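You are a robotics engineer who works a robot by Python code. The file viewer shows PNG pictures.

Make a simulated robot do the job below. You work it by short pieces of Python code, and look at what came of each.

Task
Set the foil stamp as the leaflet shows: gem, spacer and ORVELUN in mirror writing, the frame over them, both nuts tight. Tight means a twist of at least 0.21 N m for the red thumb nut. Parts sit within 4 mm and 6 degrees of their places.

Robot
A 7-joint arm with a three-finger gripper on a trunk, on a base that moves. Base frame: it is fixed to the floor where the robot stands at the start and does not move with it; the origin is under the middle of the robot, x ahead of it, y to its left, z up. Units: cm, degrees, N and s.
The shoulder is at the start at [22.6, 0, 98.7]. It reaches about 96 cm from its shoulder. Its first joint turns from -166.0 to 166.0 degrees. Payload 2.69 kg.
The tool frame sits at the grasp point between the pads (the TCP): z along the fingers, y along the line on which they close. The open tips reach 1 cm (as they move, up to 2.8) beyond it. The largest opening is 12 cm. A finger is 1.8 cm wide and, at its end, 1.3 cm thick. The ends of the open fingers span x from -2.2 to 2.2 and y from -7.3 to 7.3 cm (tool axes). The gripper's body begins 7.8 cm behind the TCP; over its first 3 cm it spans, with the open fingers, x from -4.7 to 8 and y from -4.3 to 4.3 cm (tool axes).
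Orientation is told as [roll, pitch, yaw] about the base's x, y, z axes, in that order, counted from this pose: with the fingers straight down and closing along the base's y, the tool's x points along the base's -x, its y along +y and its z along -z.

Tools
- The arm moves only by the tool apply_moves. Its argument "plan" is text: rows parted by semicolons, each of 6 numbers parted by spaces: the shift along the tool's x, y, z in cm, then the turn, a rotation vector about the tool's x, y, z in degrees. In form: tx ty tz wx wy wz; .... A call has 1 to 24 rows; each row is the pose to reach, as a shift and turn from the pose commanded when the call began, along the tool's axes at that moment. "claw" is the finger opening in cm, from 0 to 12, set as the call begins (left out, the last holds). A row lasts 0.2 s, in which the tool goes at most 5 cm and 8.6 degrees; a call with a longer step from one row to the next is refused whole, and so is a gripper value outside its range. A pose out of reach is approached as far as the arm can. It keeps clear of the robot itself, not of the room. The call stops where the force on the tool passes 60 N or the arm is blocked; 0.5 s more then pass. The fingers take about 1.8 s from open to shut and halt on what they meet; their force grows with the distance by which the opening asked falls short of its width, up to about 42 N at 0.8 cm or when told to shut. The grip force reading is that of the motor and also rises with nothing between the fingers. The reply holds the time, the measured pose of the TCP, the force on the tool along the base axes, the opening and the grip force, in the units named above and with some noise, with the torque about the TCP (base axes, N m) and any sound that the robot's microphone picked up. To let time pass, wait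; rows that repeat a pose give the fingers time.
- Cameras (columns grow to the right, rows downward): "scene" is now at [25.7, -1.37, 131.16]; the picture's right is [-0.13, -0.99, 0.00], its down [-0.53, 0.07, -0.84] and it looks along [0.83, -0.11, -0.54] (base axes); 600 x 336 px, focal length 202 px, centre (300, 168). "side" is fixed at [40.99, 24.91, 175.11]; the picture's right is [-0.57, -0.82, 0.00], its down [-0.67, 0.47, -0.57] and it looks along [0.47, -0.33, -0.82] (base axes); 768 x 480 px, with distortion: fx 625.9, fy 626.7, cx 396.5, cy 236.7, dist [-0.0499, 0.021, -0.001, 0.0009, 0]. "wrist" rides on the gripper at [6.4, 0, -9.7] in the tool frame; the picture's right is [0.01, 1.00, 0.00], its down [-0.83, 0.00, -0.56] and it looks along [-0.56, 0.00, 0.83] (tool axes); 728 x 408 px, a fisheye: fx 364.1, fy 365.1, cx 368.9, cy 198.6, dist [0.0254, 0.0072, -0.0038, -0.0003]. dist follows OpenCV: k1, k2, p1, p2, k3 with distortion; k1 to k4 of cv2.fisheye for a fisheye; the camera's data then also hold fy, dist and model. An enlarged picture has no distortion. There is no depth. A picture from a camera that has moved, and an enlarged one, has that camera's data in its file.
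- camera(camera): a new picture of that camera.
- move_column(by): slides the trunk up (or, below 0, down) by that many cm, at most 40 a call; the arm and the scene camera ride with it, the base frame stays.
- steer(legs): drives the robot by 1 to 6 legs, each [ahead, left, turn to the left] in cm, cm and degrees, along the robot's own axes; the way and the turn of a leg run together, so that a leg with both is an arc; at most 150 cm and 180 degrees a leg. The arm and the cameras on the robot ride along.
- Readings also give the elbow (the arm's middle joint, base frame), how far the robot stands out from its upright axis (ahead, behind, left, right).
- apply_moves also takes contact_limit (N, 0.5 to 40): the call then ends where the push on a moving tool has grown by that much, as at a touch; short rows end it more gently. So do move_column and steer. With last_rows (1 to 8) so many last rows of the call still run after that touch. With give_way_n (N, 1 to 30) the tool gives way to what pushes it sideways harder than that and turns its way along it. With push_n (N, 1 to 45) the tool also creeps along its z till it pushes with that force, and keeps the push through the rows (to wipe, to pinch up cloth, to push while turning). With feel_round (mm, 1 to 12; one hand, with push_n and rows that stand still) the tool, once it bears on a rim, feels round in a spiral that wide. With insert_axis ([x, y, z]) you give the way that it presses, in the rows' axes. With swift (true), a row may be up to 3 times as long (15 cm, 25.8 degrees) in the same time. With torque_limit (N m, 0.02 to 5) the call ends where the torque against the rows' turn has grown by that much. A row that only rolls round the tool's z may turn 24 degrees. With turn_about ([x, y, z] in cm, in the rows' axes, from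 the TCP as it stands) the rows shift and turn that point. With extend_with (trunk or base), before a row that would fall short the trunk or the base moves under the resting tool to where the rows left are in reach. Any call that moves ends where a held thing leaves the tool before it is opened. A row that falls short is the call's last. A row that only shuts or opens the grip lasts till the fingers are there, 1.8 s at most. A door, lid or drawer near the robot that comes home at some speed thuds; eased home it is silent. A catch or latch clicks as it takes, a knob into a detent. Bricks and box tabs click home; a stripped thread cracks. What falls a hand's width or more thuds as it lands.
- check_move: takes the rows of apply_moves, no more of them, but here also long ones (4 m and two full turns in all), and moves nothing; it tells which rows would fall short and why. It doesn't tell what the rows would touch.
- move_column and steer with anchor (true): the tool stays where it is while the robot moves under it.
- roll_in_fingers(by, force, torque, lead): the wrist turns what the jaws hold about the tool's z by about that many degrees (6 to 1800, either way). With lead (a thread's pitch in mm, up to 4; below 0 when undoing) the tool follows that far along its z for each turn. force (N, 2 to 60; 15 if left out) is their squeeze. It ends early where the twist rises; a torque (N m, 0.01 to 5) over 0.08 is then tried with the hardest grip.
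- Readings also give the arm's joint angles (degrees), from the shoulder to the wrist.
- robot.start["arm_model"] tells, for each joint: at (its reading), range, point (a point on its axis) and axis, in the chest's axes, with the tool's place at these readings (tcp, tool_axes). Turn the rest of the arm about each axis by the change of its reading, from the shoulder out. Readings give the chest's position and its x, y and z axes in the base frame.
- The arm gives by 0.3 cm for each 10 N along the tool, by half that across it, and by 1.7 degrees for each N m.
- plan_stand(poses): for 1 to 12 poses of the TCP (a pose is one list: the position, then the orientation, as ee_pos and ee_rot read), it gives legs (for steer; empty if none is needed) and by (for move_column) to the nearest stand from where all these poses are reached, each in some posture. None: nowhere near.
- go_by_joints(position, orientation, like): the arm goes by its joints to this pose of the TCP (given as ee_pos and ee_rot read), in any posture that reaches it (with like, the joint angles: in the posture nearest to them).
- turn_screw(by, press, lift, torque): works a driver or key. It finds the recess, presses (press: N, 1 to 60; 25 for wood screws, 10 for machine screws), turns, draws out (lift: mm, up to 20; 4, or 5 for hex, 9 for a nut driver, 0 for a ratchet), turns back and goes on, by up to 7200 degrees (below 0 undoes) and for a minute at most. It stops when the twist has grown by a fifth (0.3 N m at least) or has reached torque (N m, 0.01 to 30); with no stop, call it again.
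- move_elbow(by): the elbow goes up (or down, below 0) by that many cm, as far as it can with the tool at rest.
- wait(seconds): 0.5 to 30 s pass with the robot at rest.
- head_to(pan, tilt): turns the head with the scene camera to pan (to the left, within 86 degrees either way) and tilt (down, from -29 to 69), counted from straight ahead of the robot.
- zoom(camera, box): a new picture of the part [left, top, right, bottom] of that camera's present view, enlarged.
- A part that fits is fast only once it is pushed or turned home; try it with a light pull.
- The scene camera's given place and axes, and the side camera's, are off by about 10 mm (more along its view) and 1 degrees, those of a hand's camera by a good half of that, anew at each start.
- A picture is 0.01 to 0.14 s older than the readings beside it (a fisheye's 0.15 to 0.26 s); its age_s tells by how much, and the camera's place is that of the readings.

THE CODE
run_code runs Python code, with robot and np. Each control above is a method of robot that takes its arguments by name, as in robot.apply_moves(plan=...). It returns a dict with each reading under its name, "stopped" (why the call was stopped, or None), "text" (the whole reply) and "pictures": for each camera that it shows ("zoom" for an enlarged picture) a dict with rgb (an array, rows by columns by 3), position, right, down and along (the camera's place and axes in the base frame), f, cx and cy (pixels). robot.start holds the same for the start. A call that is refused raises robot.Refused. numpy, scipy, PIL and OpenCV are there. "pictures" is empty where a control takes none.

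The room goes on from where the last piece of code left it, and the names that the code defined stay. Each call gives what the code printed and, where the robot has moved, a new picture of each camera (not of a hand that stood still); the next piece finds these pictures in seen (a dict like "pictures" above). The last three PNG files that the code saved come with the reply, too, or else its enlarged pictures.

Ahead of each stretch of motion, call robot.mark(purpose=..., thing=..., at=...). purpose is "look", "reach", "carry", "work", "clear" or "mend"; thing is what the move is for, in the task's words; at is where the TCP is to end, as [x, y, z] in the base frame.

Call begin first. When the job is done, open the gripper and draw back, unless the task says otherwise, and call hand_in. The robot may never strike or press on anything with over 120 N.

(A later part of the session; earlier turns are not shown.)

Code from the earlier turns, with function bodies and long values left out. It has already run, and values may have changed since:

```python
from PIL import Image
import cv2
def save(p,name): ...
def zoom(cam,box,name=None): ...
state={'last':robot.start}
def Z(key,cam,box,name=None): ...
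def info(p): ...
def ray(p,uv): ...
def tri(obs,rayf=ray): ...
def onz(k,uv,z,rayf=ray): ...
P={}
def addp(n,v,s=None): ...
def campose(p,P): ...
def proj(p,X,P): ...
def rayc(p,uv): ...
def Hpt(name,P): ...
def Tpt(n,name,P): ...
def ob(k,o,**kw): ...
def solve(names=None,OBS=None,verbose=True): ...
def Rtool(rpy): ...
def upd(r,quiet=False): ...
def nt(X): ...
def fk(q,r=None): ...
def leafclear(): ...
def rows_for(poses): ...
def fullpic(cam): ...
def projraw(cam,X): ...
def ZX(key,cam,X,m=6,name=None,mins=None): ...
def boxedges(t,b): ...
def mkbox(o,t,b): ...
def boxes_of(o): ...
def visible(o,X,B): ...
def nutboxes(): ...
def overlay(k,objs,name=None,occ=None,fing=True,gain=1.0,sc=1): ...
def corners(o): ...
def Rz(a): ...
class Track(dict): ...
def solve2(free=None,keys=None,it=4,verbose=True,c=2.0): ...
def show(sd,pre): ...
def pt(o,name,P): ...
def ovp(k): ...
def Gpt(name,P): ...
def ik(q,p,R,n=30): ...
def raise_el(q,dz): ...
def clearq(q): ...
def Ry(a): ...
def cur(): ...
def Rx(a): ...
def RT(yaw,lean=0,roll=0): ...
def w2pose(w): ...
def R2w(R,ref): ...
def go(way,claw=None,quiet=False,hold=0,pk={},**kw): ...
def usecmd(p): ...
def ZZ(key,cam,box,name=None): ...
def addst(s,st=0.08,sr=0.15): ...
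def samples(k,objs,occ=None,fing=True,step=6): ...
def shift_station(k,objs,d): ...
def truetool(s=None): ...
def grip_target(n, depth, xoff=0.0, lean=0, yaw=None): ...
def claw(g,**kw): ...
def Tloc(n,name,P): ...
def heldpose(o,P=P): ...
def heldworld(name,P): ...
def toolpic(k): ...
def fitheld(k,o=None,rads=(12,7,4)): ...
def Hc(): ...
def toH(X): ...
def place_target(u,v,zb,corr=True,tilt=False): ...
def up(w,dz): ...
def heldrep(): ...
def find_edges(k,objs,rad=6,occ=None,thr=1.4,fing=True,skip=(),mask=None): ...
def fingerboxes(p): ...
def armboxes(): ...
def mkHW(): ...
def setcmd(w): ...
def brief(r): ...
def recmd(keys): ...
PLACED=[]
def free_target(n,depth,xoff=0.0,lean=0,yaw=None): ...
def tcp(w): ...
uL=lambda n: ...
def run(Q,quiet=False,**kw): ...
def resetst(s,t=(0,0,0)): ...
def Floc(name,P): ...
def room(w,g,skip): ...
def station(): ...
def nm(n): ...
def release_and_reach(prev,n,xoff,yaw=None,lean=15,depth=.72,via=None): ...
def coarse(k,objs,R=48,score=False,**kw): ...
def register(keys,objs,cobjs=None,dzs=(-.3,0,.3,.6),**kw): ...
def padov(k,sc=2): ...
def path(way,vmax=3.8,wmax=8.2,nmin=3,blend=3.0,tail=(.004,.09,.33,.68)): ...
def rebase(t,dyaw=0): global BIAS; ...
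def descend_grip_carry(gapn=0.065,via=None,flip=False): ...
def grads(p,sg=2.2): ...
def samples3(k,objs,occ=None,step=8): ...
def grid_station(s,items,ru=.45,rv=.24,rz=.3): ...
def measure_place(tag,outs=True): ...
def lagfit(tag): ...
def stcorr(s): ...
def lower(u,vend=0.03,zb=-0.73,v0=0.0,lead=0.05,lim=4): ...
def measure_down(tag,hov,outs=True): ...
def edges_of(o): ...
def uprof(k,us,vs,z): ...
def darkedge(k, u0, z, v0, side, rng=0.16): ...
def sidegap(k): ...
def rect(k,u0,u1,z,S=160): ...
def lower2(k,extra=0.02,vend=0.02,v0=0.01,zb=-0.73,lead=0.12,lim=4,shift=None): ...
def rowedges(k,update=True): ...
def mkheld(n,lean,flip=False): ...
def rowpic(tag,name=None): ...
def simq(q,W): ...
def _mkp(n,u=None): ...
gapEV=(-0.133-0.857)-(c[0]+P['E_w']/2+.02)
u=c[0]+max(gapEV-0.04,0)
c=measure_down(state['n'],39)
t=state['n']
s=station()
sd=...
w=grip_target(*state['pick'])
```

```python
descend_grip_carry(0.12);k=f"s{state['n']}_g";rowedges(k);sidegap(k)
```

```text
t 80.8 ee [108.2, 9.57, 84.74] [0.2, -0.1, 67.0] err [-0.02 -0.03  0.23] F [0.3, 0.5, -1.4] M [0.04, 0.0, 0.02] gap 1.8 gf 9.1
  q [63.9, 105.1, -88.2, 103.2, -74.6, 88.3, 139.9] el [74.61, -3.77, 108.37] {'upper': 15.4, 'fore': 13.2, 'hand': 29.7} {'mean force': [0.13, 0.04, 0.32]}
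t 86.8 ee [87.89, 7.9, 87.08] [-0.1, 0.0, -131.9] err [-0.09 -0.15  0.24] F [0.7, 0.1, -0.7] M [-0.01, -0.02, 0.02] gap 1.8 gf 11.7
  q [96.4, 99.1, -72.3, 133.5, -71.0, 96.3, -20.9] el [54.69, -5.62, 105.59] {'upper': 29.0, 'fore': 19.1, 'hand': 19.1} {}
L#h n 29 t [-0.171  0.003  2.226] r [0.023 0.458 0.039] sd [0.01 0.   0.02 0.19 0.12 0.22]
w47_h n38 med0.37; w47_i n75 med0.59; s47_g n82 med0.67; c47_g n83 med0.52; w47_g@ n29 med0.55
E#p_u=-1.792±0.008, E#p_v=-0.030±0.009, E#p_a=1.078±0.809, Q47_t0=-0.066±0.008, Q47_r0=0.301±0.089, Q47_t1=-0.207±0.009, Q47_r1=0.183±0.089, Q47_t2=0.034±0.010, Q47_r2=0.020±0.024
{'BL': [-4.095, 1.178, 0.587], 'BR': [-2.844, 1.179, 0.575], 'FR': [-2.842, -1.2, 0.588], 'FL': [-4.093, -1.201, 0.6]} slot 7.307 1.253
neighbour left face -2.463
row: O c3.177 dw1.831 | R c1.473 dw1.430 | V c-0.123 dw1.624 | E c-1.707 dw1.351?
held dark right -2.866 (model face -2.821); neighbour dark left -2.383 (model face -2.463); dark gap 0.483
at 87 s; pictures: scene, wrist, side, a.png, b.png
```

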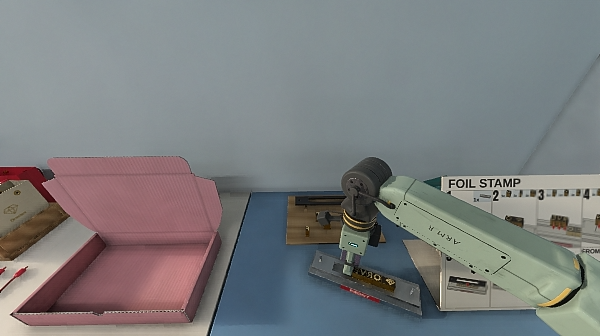

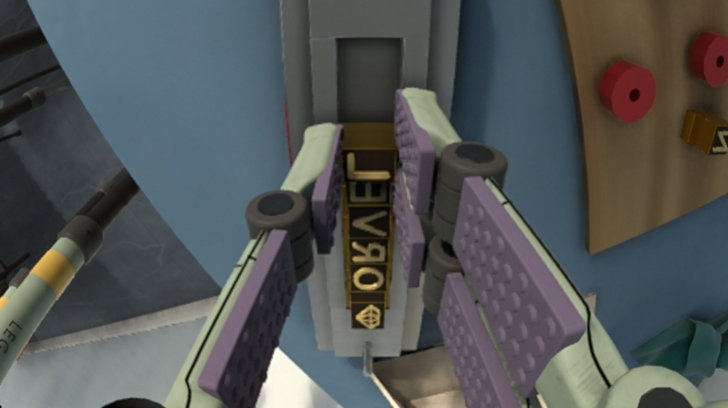

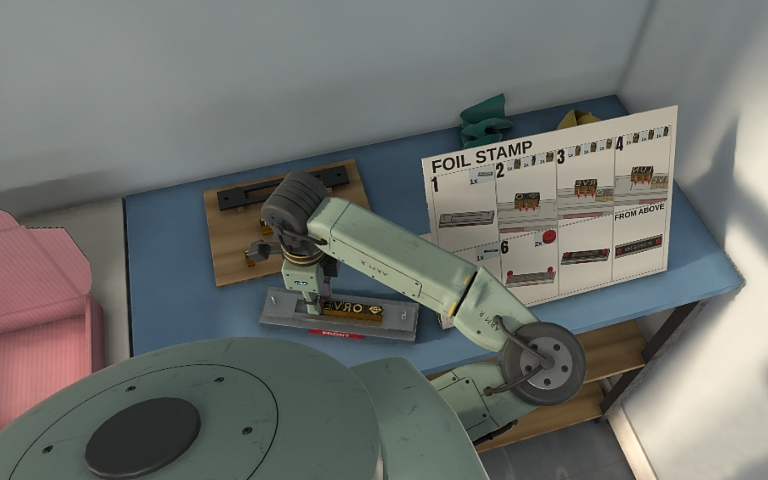

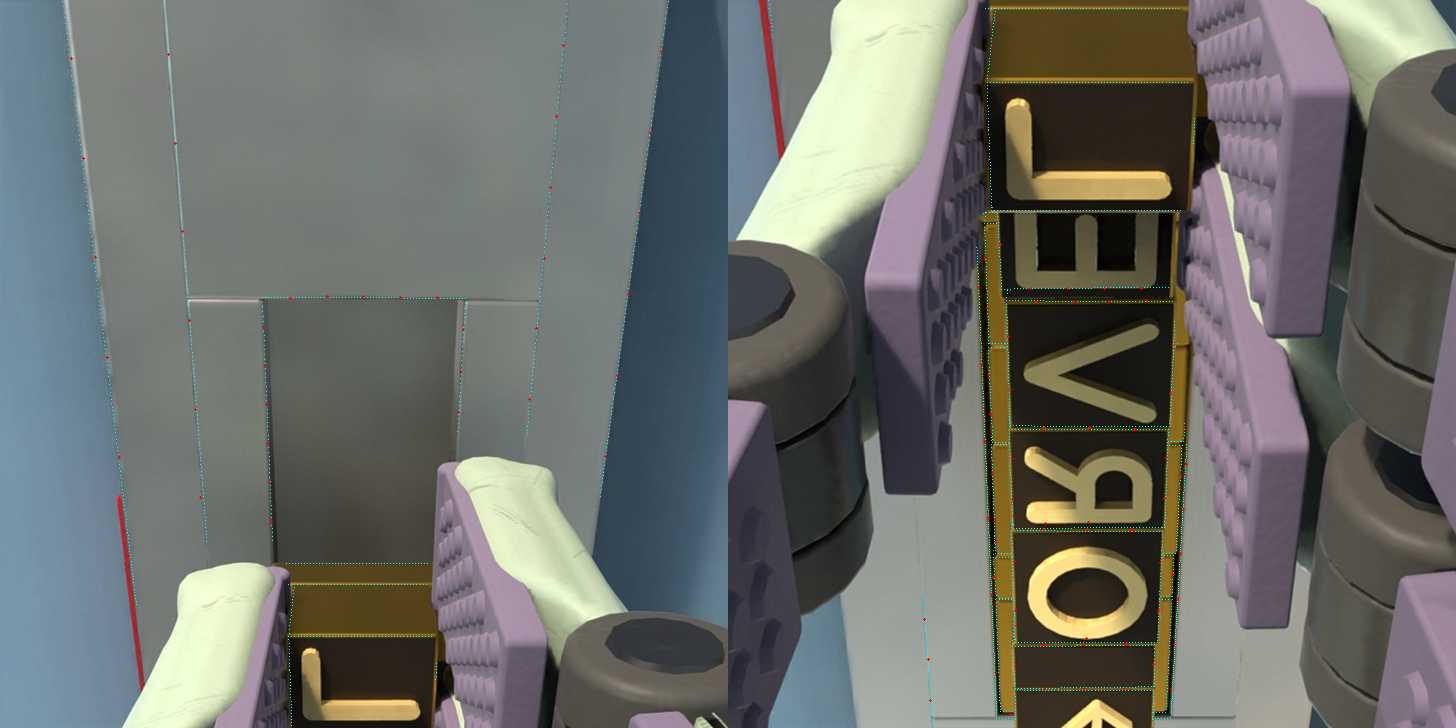

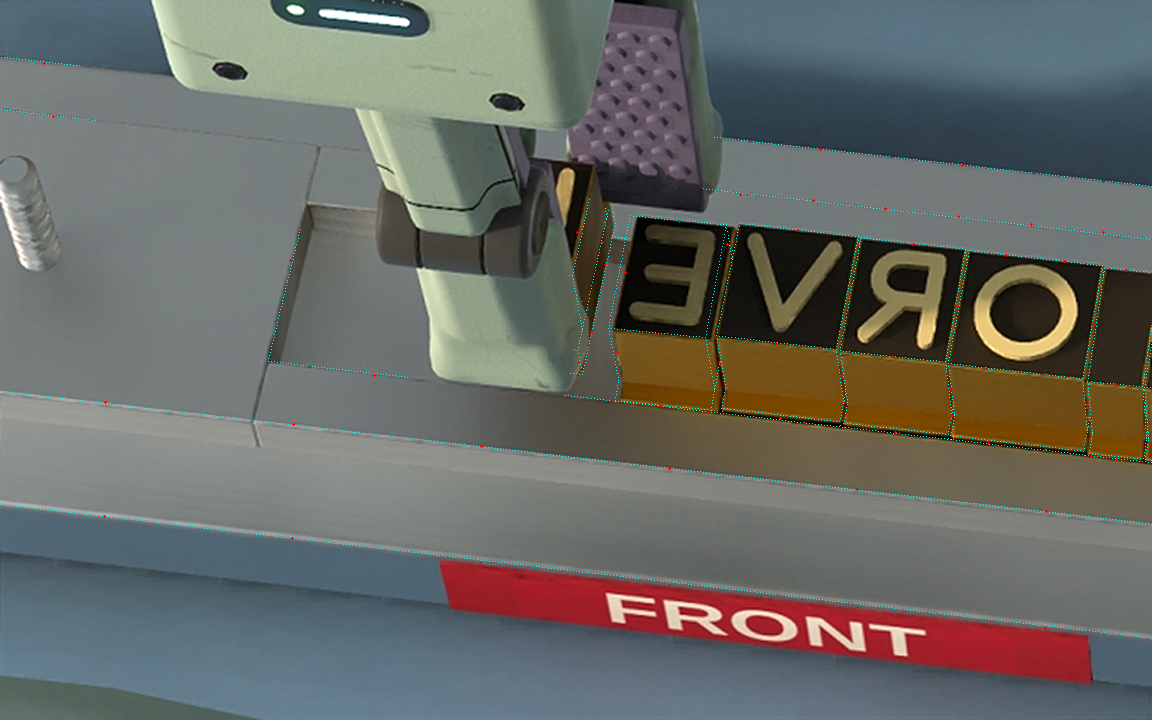

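```python
def rect2(k,u0,u1,z,S=200,marks=()):
    im=np.ascontiguousarray(np.clip(uprof(k,np.arange(u0,u1,1/S),np.arange(1.0,-1.0,-1/S),z).transpose(1,0,2)*1.7,0,255).astype(np.uint8))
    for u in np.arange(np.ceil(u0*10)/10,u1,.1):
        x=int(round((u-u0)*S));big=abs(u*2-round(u*2))<1e-3;cv2.line(im,(x,0),(x,14 if big else 6),(0,255,255),1)
        if big: cv2.putText(im,'%.1f'%u,(x+2,24),0,.4,(0,255,255))
    return im
zt=P['H_fl']+P['T_h']
Image.fromarray(np.vstack([rect2('s47_g',-7.8,0,0.587+P['T_h']),rect2('s47_g',-7.8,0,zt),rect2('s47_g',-7.8,0,0)[:150]])).save('a.png')
for n,k in (('U','w43_w'),('L','w43_w'),('N','w6_n'),('E','w36_t'),('V','w30_t'),('R','w24_t'),('O','w17_t2')): print(n,round(P[n+'_w'],3),end='; ')
```

```text
U 1.554; L 1.251; N 1.752; E 1.341; V 1.654; R 1.455; O 1.851;
at 87 s; pictures: a.png
```

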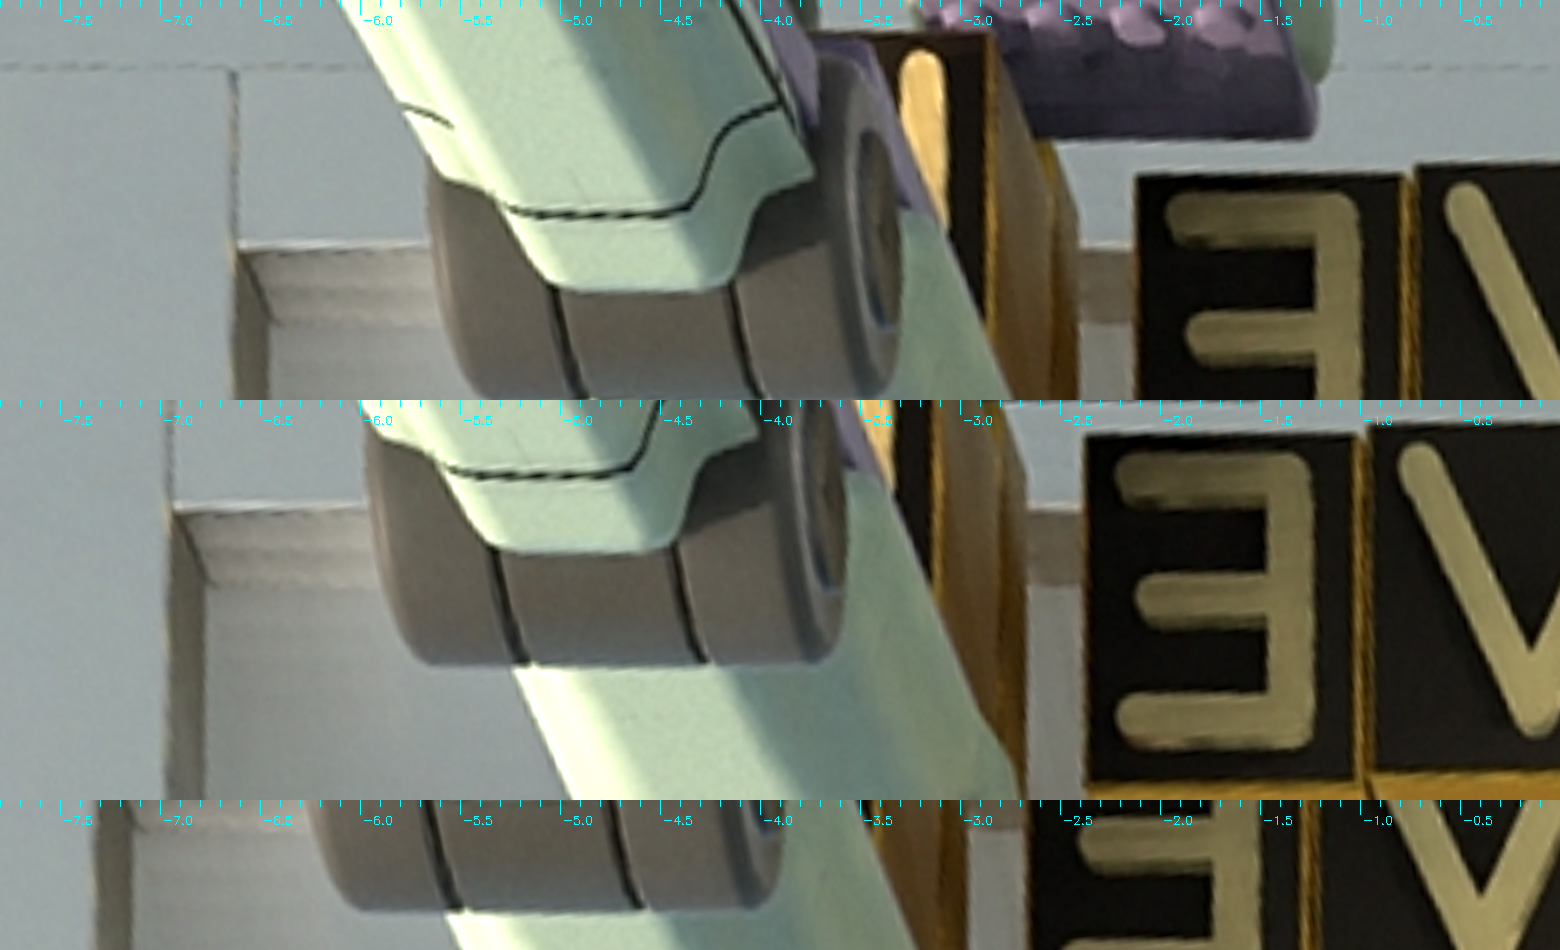

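```python
addp('E#p_u',-1.703,.015);P['E_w']=1.355
r=lower2(None,extra=0.0,vend=0.01,v0=0.003,shift=0.425)
c=measure_down(state['n'],47);k=f"s{state['n']}_g";sidegap(k);rowedges(k,False)
Image.fromarray(rect2(k,-7.8,0,zt)).save('a.png')
```

```text
shift 0.425
t 88.6 ee [87.52, 7.53, 85.74] [0.3, 0.0, -132.0] err [-0.17 -0.2   0.21] F [1.7, 1.7, 0.4] M [0.05, -0.02, 0.02] gap 1.8 gf 11.5
  q [97.3, 98.1, -74.0, 134.6, -73.2, 95.4, -21.1] el [53.92, -5.58, 104.97] {'upper': 29.0, 'fore': 18.7, 'hand': 18.8} {}
Q48_t0=-0.036±0.005, Q48_r0=0.280±0.062, Q48_t1=-0.174±0.005, Q48_r1=0.117±0.062, Q48_t2=0.091±0.008, Q48_r2=-0.037±0.023
{'BL': [-3.706, 1.205, -0.667], 'BR': [-2.455, 1.204, -0.677], 'FR': [-2.457, -1.176, -0.68], 'FL': [-3.708, -1.174, -0.67]} slot 7.307 1.253
held dark right -2.462 (model face -2.437); neighbour dark left -2.291 (model face -2.381); dark gap 0.172
row: sp c4.569 dw0.735 | O c3.227 dw1.821 | R c1.523 dw1.425 | V c-0.075 dw1.619 | E c-1.626 dw1.330
at 89 s; pictures: scene, wrist, side, c.png, a.png
```

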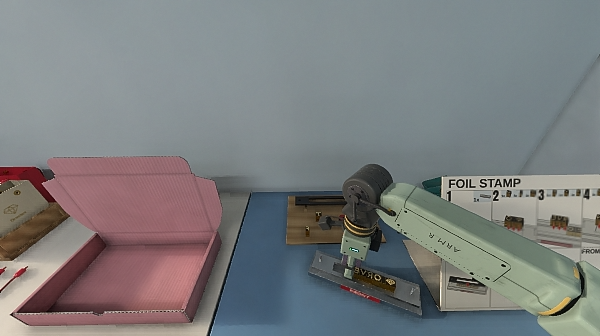

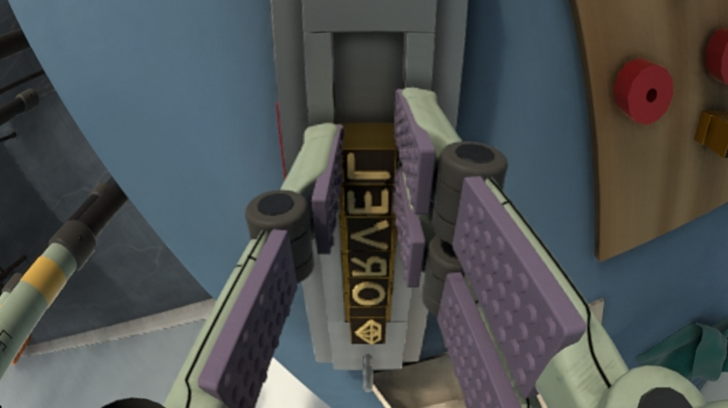

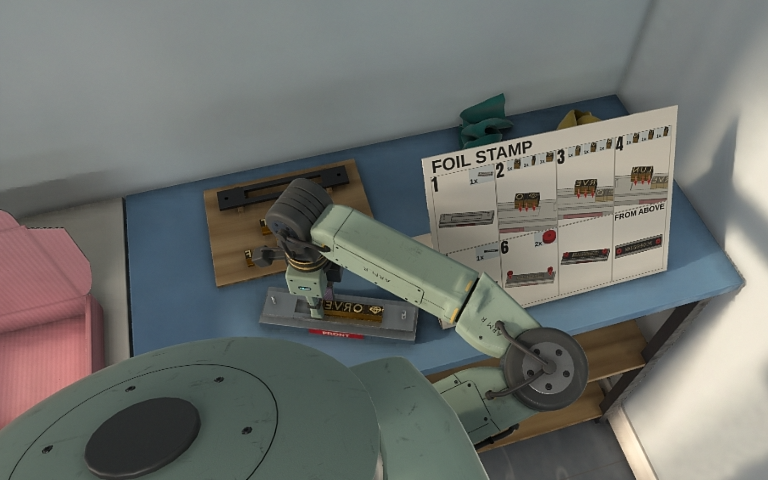

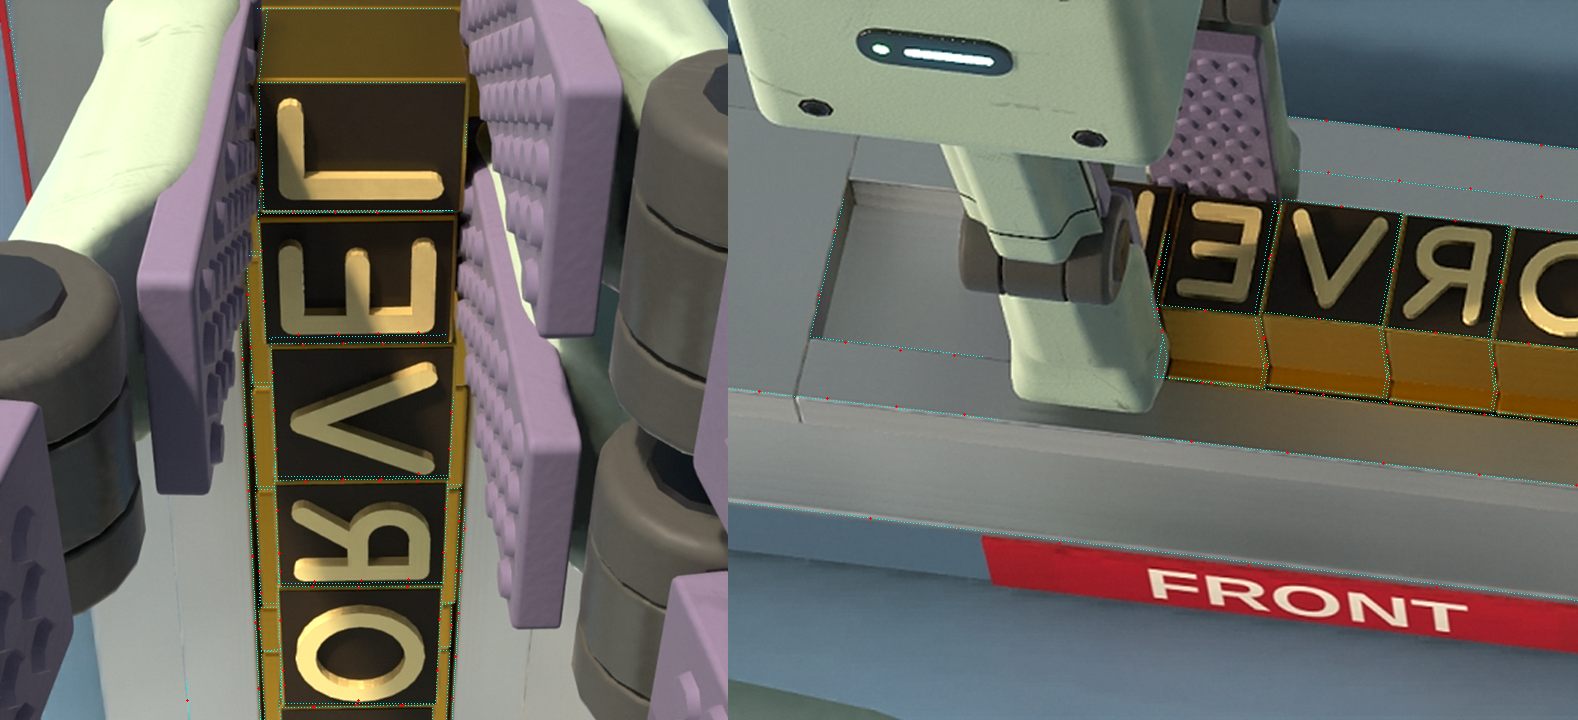

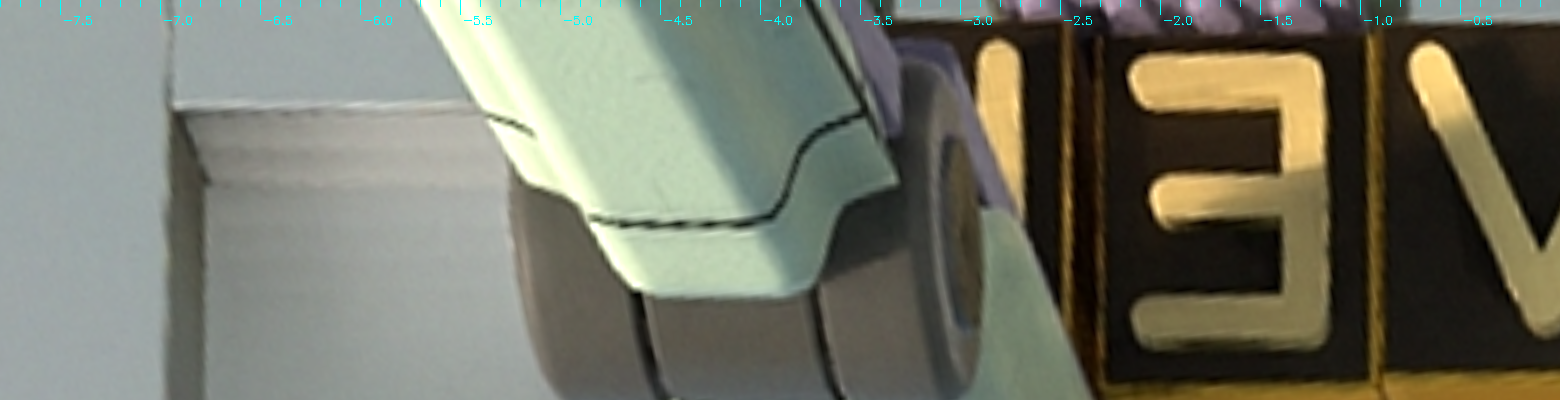

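```python
rowedges('s48_g');addp('gem#p_u',6.13,.02)
state['uset']=-2.462-(P['L_w']-.03)/2
print(room(free_target('U',.72,-.16,15),2.6,['U','L']))
release_and_reach('L','U',-0.16)
w=grip_target(*state['pick']);print(state['pick'],w,clearq(ik(state['last']['joint angles'],*w2pose(np.r_[w,0]))))
X=np.concatenate([corners(o_) for o_ in PLACED]);ZX('s50_row','side',X,8);overlay('s50_row',['H']+PLACED,'c.png',sc=1.5,gain=1.3);
```

```text
row: sp c4.569 dw0.735 | O c3.227 dw1.821 | R c1.523 dw1.425 | V c-0.075 dw1.619 | E c-1.626 dw1.330
{'TT': 0.74}
placed L -3.072482095312187 0.014666305312314495
t 93.3 ee [102.88, 5.93, 87.5] [0.2, -15.0, -22.1] err [-0.02 -0.19  0.13] F [0.6, -0.1, 0.1] M [-0.02, -0.02, 0.02] gap 2.56 gf 0.0
  q [79.7, 96.0, -74.9, 120.5, -88.7, 90.4, -128.8] el [65.14, -6.72, 103.63] {'upper': 19.3, 'fore': 14.3, 'hand': 22.8} {}
U_x=103.586±0.003, U_y=5.704±0.003, U_a=-22.062±0.171, U_w=1.545±0.005, Q50_t0=-0.078±0.020, Q50_r0=0.224±0.111, Q50_t1=-0.151±0.013, Q50_r1=0.150±0.122, Q50_t2=0.028±0.023, Q50_r2=-0.018±0.135
row -3.072482095312187
('U', 0.72, -0.16, 15, None) [103.515   5.915  82.068 -22.044  15.   ] {'el': array([ 64.9,  -6.8, 102.1]), 'upper': 18.7, 'fore': 11.8, 'hand': 23.0}
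at 93 s; pictures: scene, wrist, side, a.png, c.png
```

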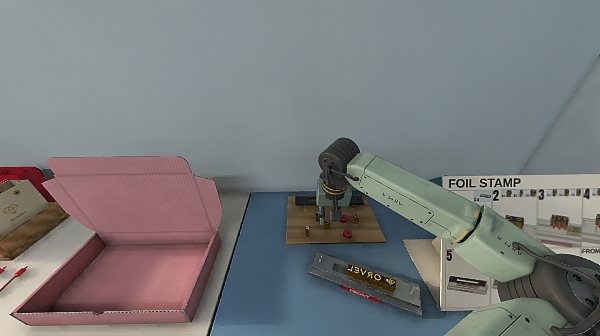

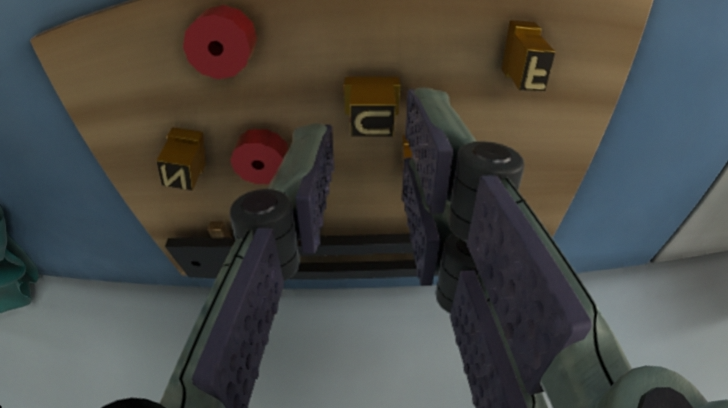

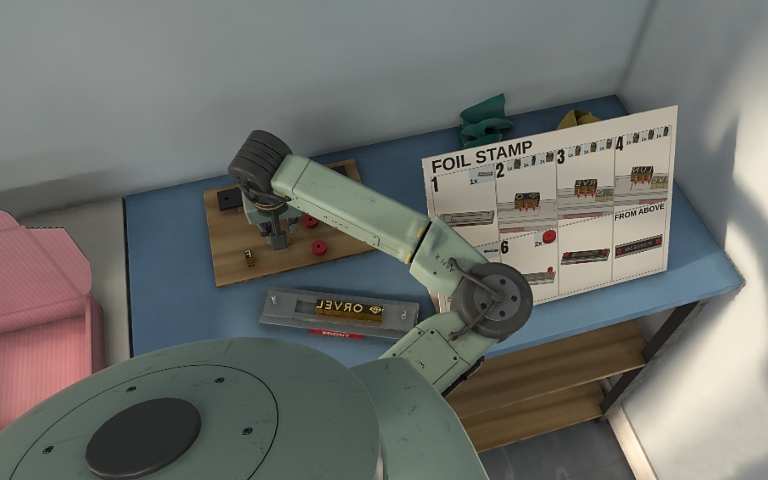

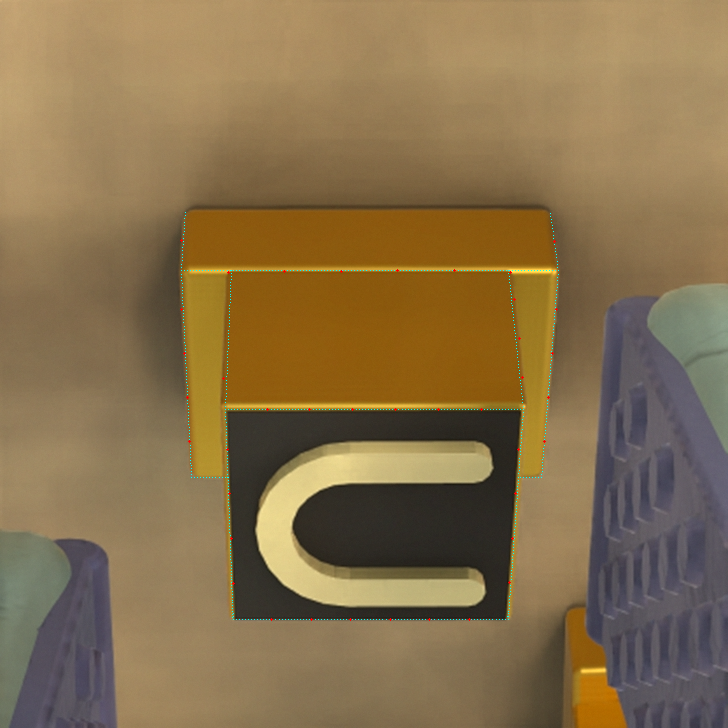

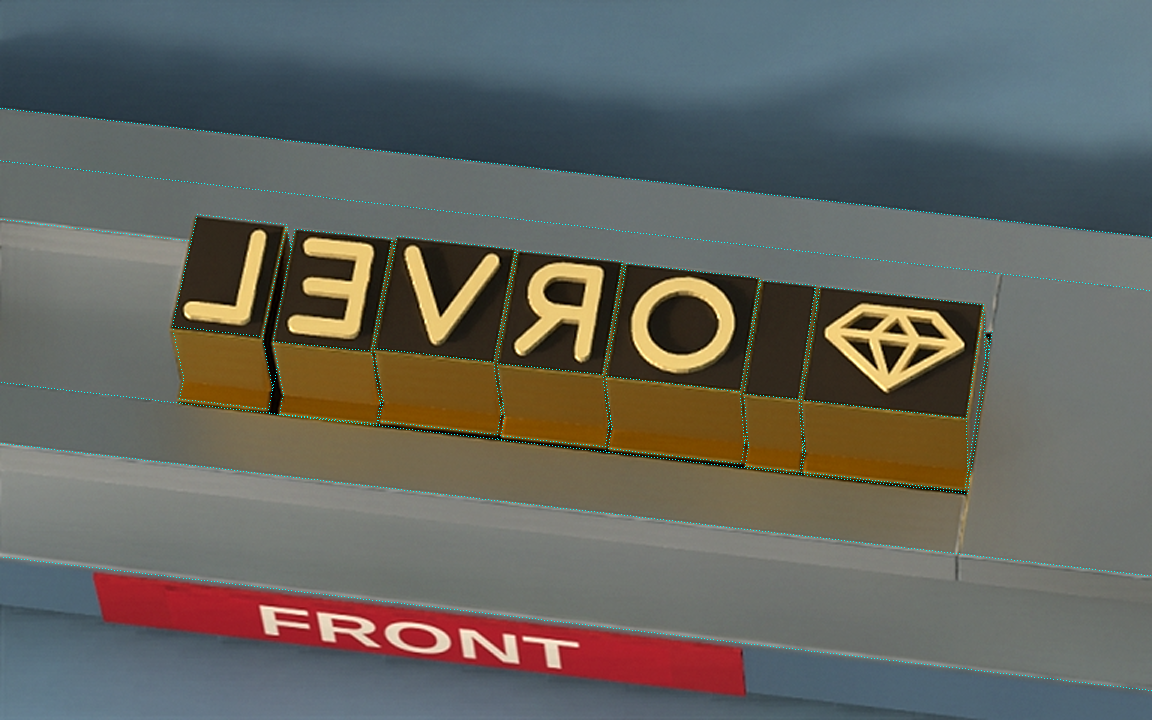

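```python
rowedges('s50_row');ZZ('w50_nut','wrist',[150,0,310,200])
descend_grip_carry(0.08);k=f"s{state['n']}_g";rowedges(k);sidegap(k)
```

```text
row: gem c6.133 dw2.228 | sp c4.584 dw0.725 | O c3.230 dw1.826 | R c1.515 dw1.450 | V c-0.073 dw1.639 | E c-1.618 dw1.330 | L c-3.090 dw1.236
t 95.5 ee [102.98, 6.14, 84.96] [0.2, -15.1, -22.1] err [ 0.01 -0.13  0.22] F [-0.4, -0.4, 1.6] M [0.01, -0.06, 0.0] gap 1.77 gf 9.2
  q [79.9, 94.4, -78.0, 121.8, -91.7, 88.6, -128.0] el [64.83, -7.14, 102.29] {'upper': 18.7, 'fore': 13.5, 'hand': 22.9} {'mean force': [-0.21, -0.16, 0.4]}
t 99.8 ee [89.12, 9.41, 87.25] [0.0, -15.0, -131.8] err [-0.23 -0.07  0.2 ] F [0.4, 0.2, -0.6] M [0.01, -0.03, 0.02] gap 1.77 gf 12.2
  q [84.2, 109.3, -78.2, 131.8, -70.9, 100.3, -12.0] el [62.3, -4.85, 111.48] {'upper': 26.0, 'fore': 20.3, 'hand': 21.5} {}
U#h n 22 t [-0.194 -0.003  2.575] r [-0.139  0.032  0.156] sd [0.01 0.01 0.03 0.18 0.14 0.26]
w53_h n34 med0.51; w53_i n71 med0.67; s53_g n85 med0.56; c53_g n88 med0.42; w53_g@ n22 med0.55
L#p_u=-3.092±0.006, L#p_v=-0.019±0.011, L#p_a=-0.223±0.643, Q53_t0=-0.056±0.009, Q53_r0=0.109±0.072, Q53_t1=-0.147±0.009, Q53_r1=0.204±0.078, Q53_t2=-0.010±0.010, Q53_r2=-0.010±0.024
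{'BL': [-5.559, 1.196, 0.508], 'BR': [-4.014, 1.198, 0.509], 'FR': [-4.011, -1.181, 0.525], 'FL': [-5.556, -1.183, 0.525]} slot 7.307 1.253
neighbour left face -3.717
row: R c1.525 dw1.425 | V c-0.076 dw1.619 | E c-1.625 dw1.320 | L c-3.099 dw1.246
held dark right -4.034 (model face -4.014); neighbour dark left -3.720 (model face -3.725); dark gap 0.314
at 100 s; pictures: scene, wrist, side, a.png, b.png
```

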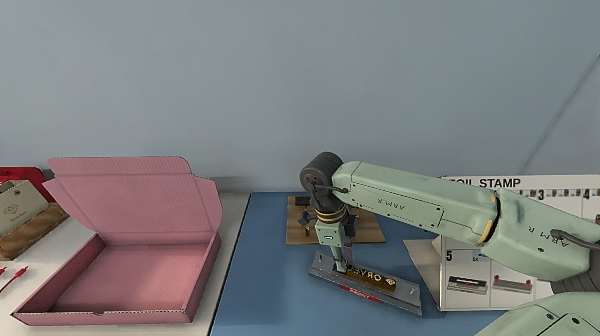

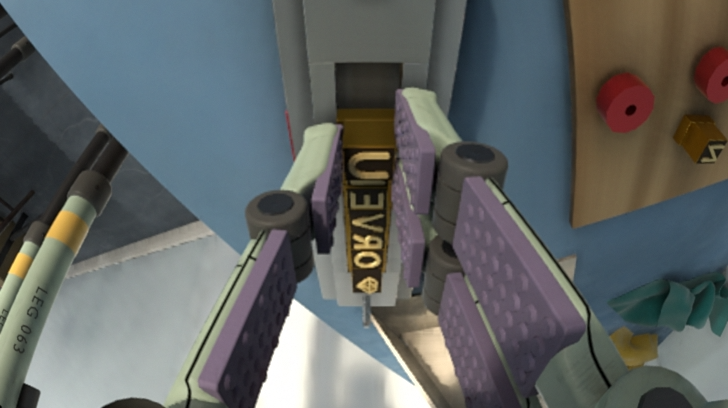

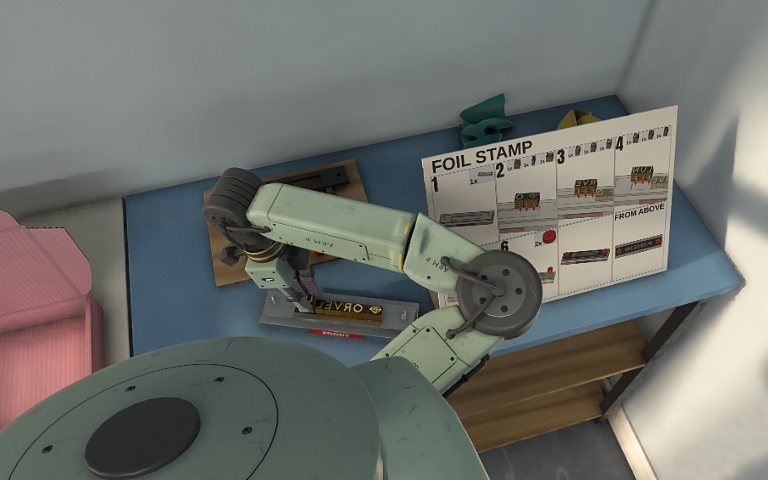

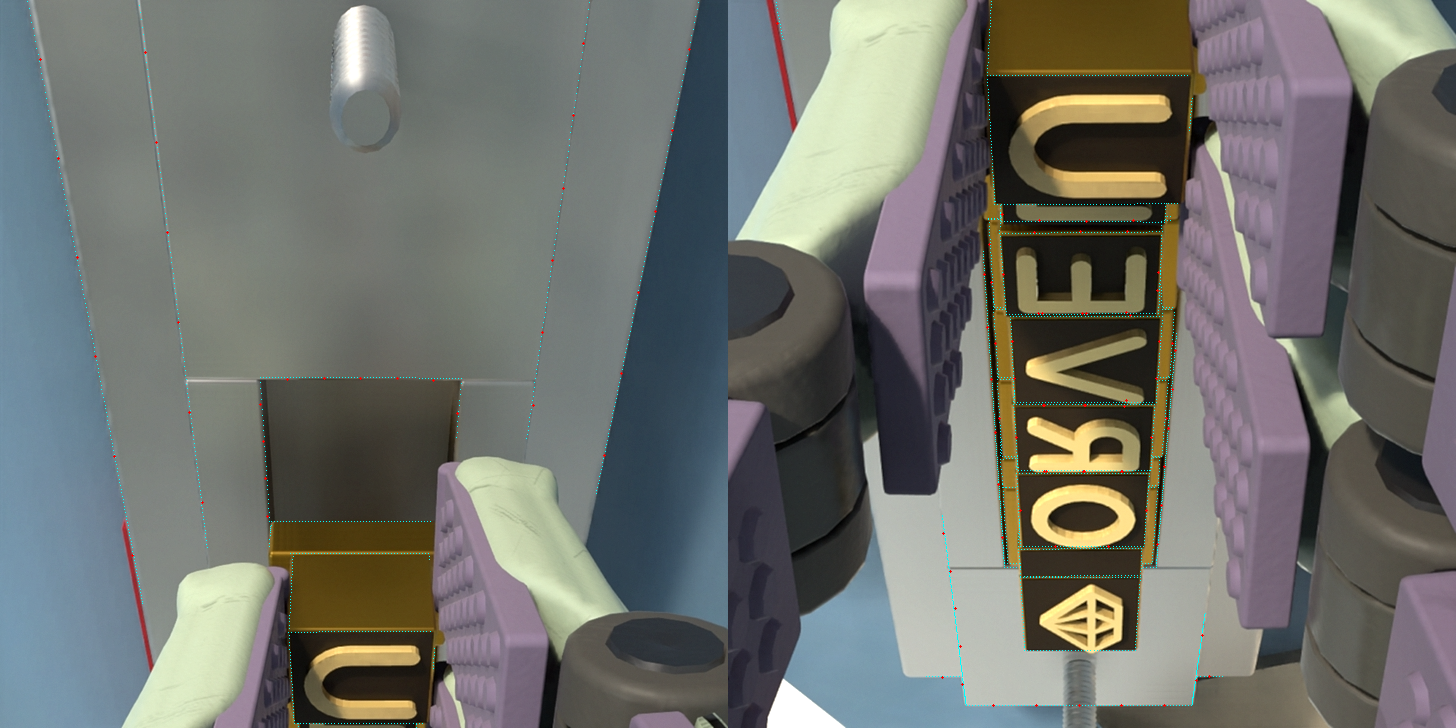

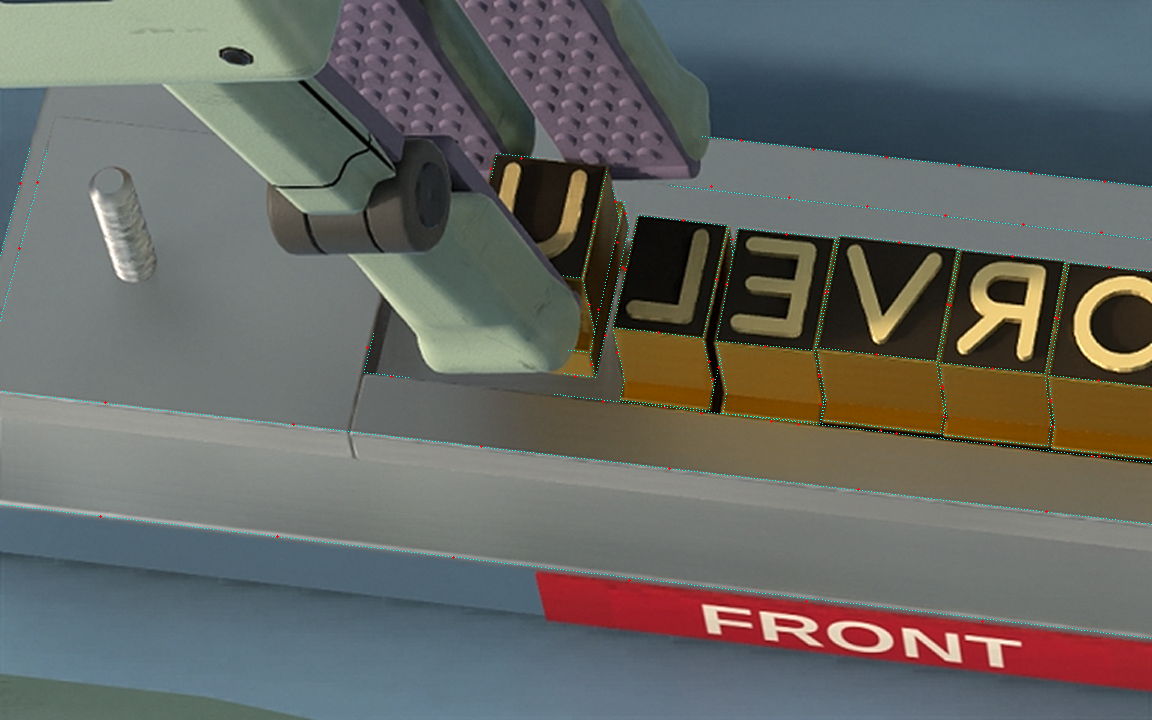

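```python
ob('w53_h','H',ut_L=(366,119))
r=lower2(None,extra=0.07,vend=0.012,v0=0.005,shift=0.315)
c=measure_down(state['n'],53);k=f"s{state['n']}_g";a,b,_=sidegap(k);rowedges(k)
if c[2]<-0.63 and not r['stopped']:
    state['uset']=a-(P['U_w']-.025)/2
    release_and_reach('U','N',-0.06)
    w=grip_target(*state['pick']);print(state['pick'],w,clearq(ik(state['last']['joint angles'],*w2pose(np.r_[w,0]))))
    X=np.concatenate([corners(o_) for o_ in PLACED[3:]]+[[Hpt('ut_L',P)]]);ZX('s56_row','side',X,8);overlay('s56_row',['H']+PLACED,'b.png',sc=1.5,gain=1.3)
```

```text
shift 0.315
t 101.5 ee [88.99, 9.22, 85.95] [0.3, -14.8, -131.9] err [-0.13 -0.04  0.15] F [0.2, 0.8, -0.1] M [0.01, 0.0, 0.0] gap 1.77 gf 11.9
  q [84.8, 108.5, -79.7, 132.8, -72.8, 99.2, -11.8] el [61.85, -4.98, 110.66] {'upper': 26.0, 'fore': 19.9, 'hand': 21.3} {}
Q54_t0=-0.034±0.007, Q54_r0=0.083±0.059, Q54_t1=-0.165±0.007, Q54_r1=0.156±0.060, Q54_t2=0.028±0.008, Q54_r2=0.044±0.022
{'BL': [-5.247, 1.228, -0.694], 'BR': [-3.703, 1.23, -0.695], 'FR': [-3.7, -1.149, -0.69], 'FL': [-5.245, -1.151, -0.689]} slot 7.307 1.253
held dark right -3.705 (model face -3.700); neighbour dark left -3.640 (model face -3.725); dark gap 0.065
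row: R c1.528 dw1.420 | V c-0.081 dw1.634 | E c-1.626 dw1.325 | L c-3.024 dw1.231
placed U -4.4646366953242715 0.03945987326747824
t 104.8 ee [103.09, -3.82, 87.45] [0.1, -15.2, -126.5] err [-0.17 -0.06  0.08] F [-0.2, 0.4, 0.2] M [-0.01, 0.0, 0.0] gap 2.56 gf 0.0
  q [69.8, 106.4, -87.9, 96.2, -83.2, 101.8, -40.2] el [71.1, -4.24, 109.08] {'upper': 18.0, 'fore': 11.3, 'hand': 21.2} {}
N_x=102.669±0.003, N_y=-4.468±0.003, N_a=-126.362±0.162, N_w=1.752±0.004, Q56_t0=-0.079±0.014, Q56_r0=-0.059±0.117, Q56_t1=-0.073±0.017, Q56_r1=0.084±0.112, Q56_t2=0.085±0.021, Q56_r2=0.017±0.133
row -4.4646366953242715
('N', 0.72, -0.06, 15, None) [ 102.784   -4.346   82.011 -126.379   15.   ] {'el': array([ 71.2,  -5. , 107.7]), 'upper': 17.0, 'fore': 8.8, 'hand': 22.0}
at 105 s; pictures: scene, wrist, side, c.png, a.png, b.png
```

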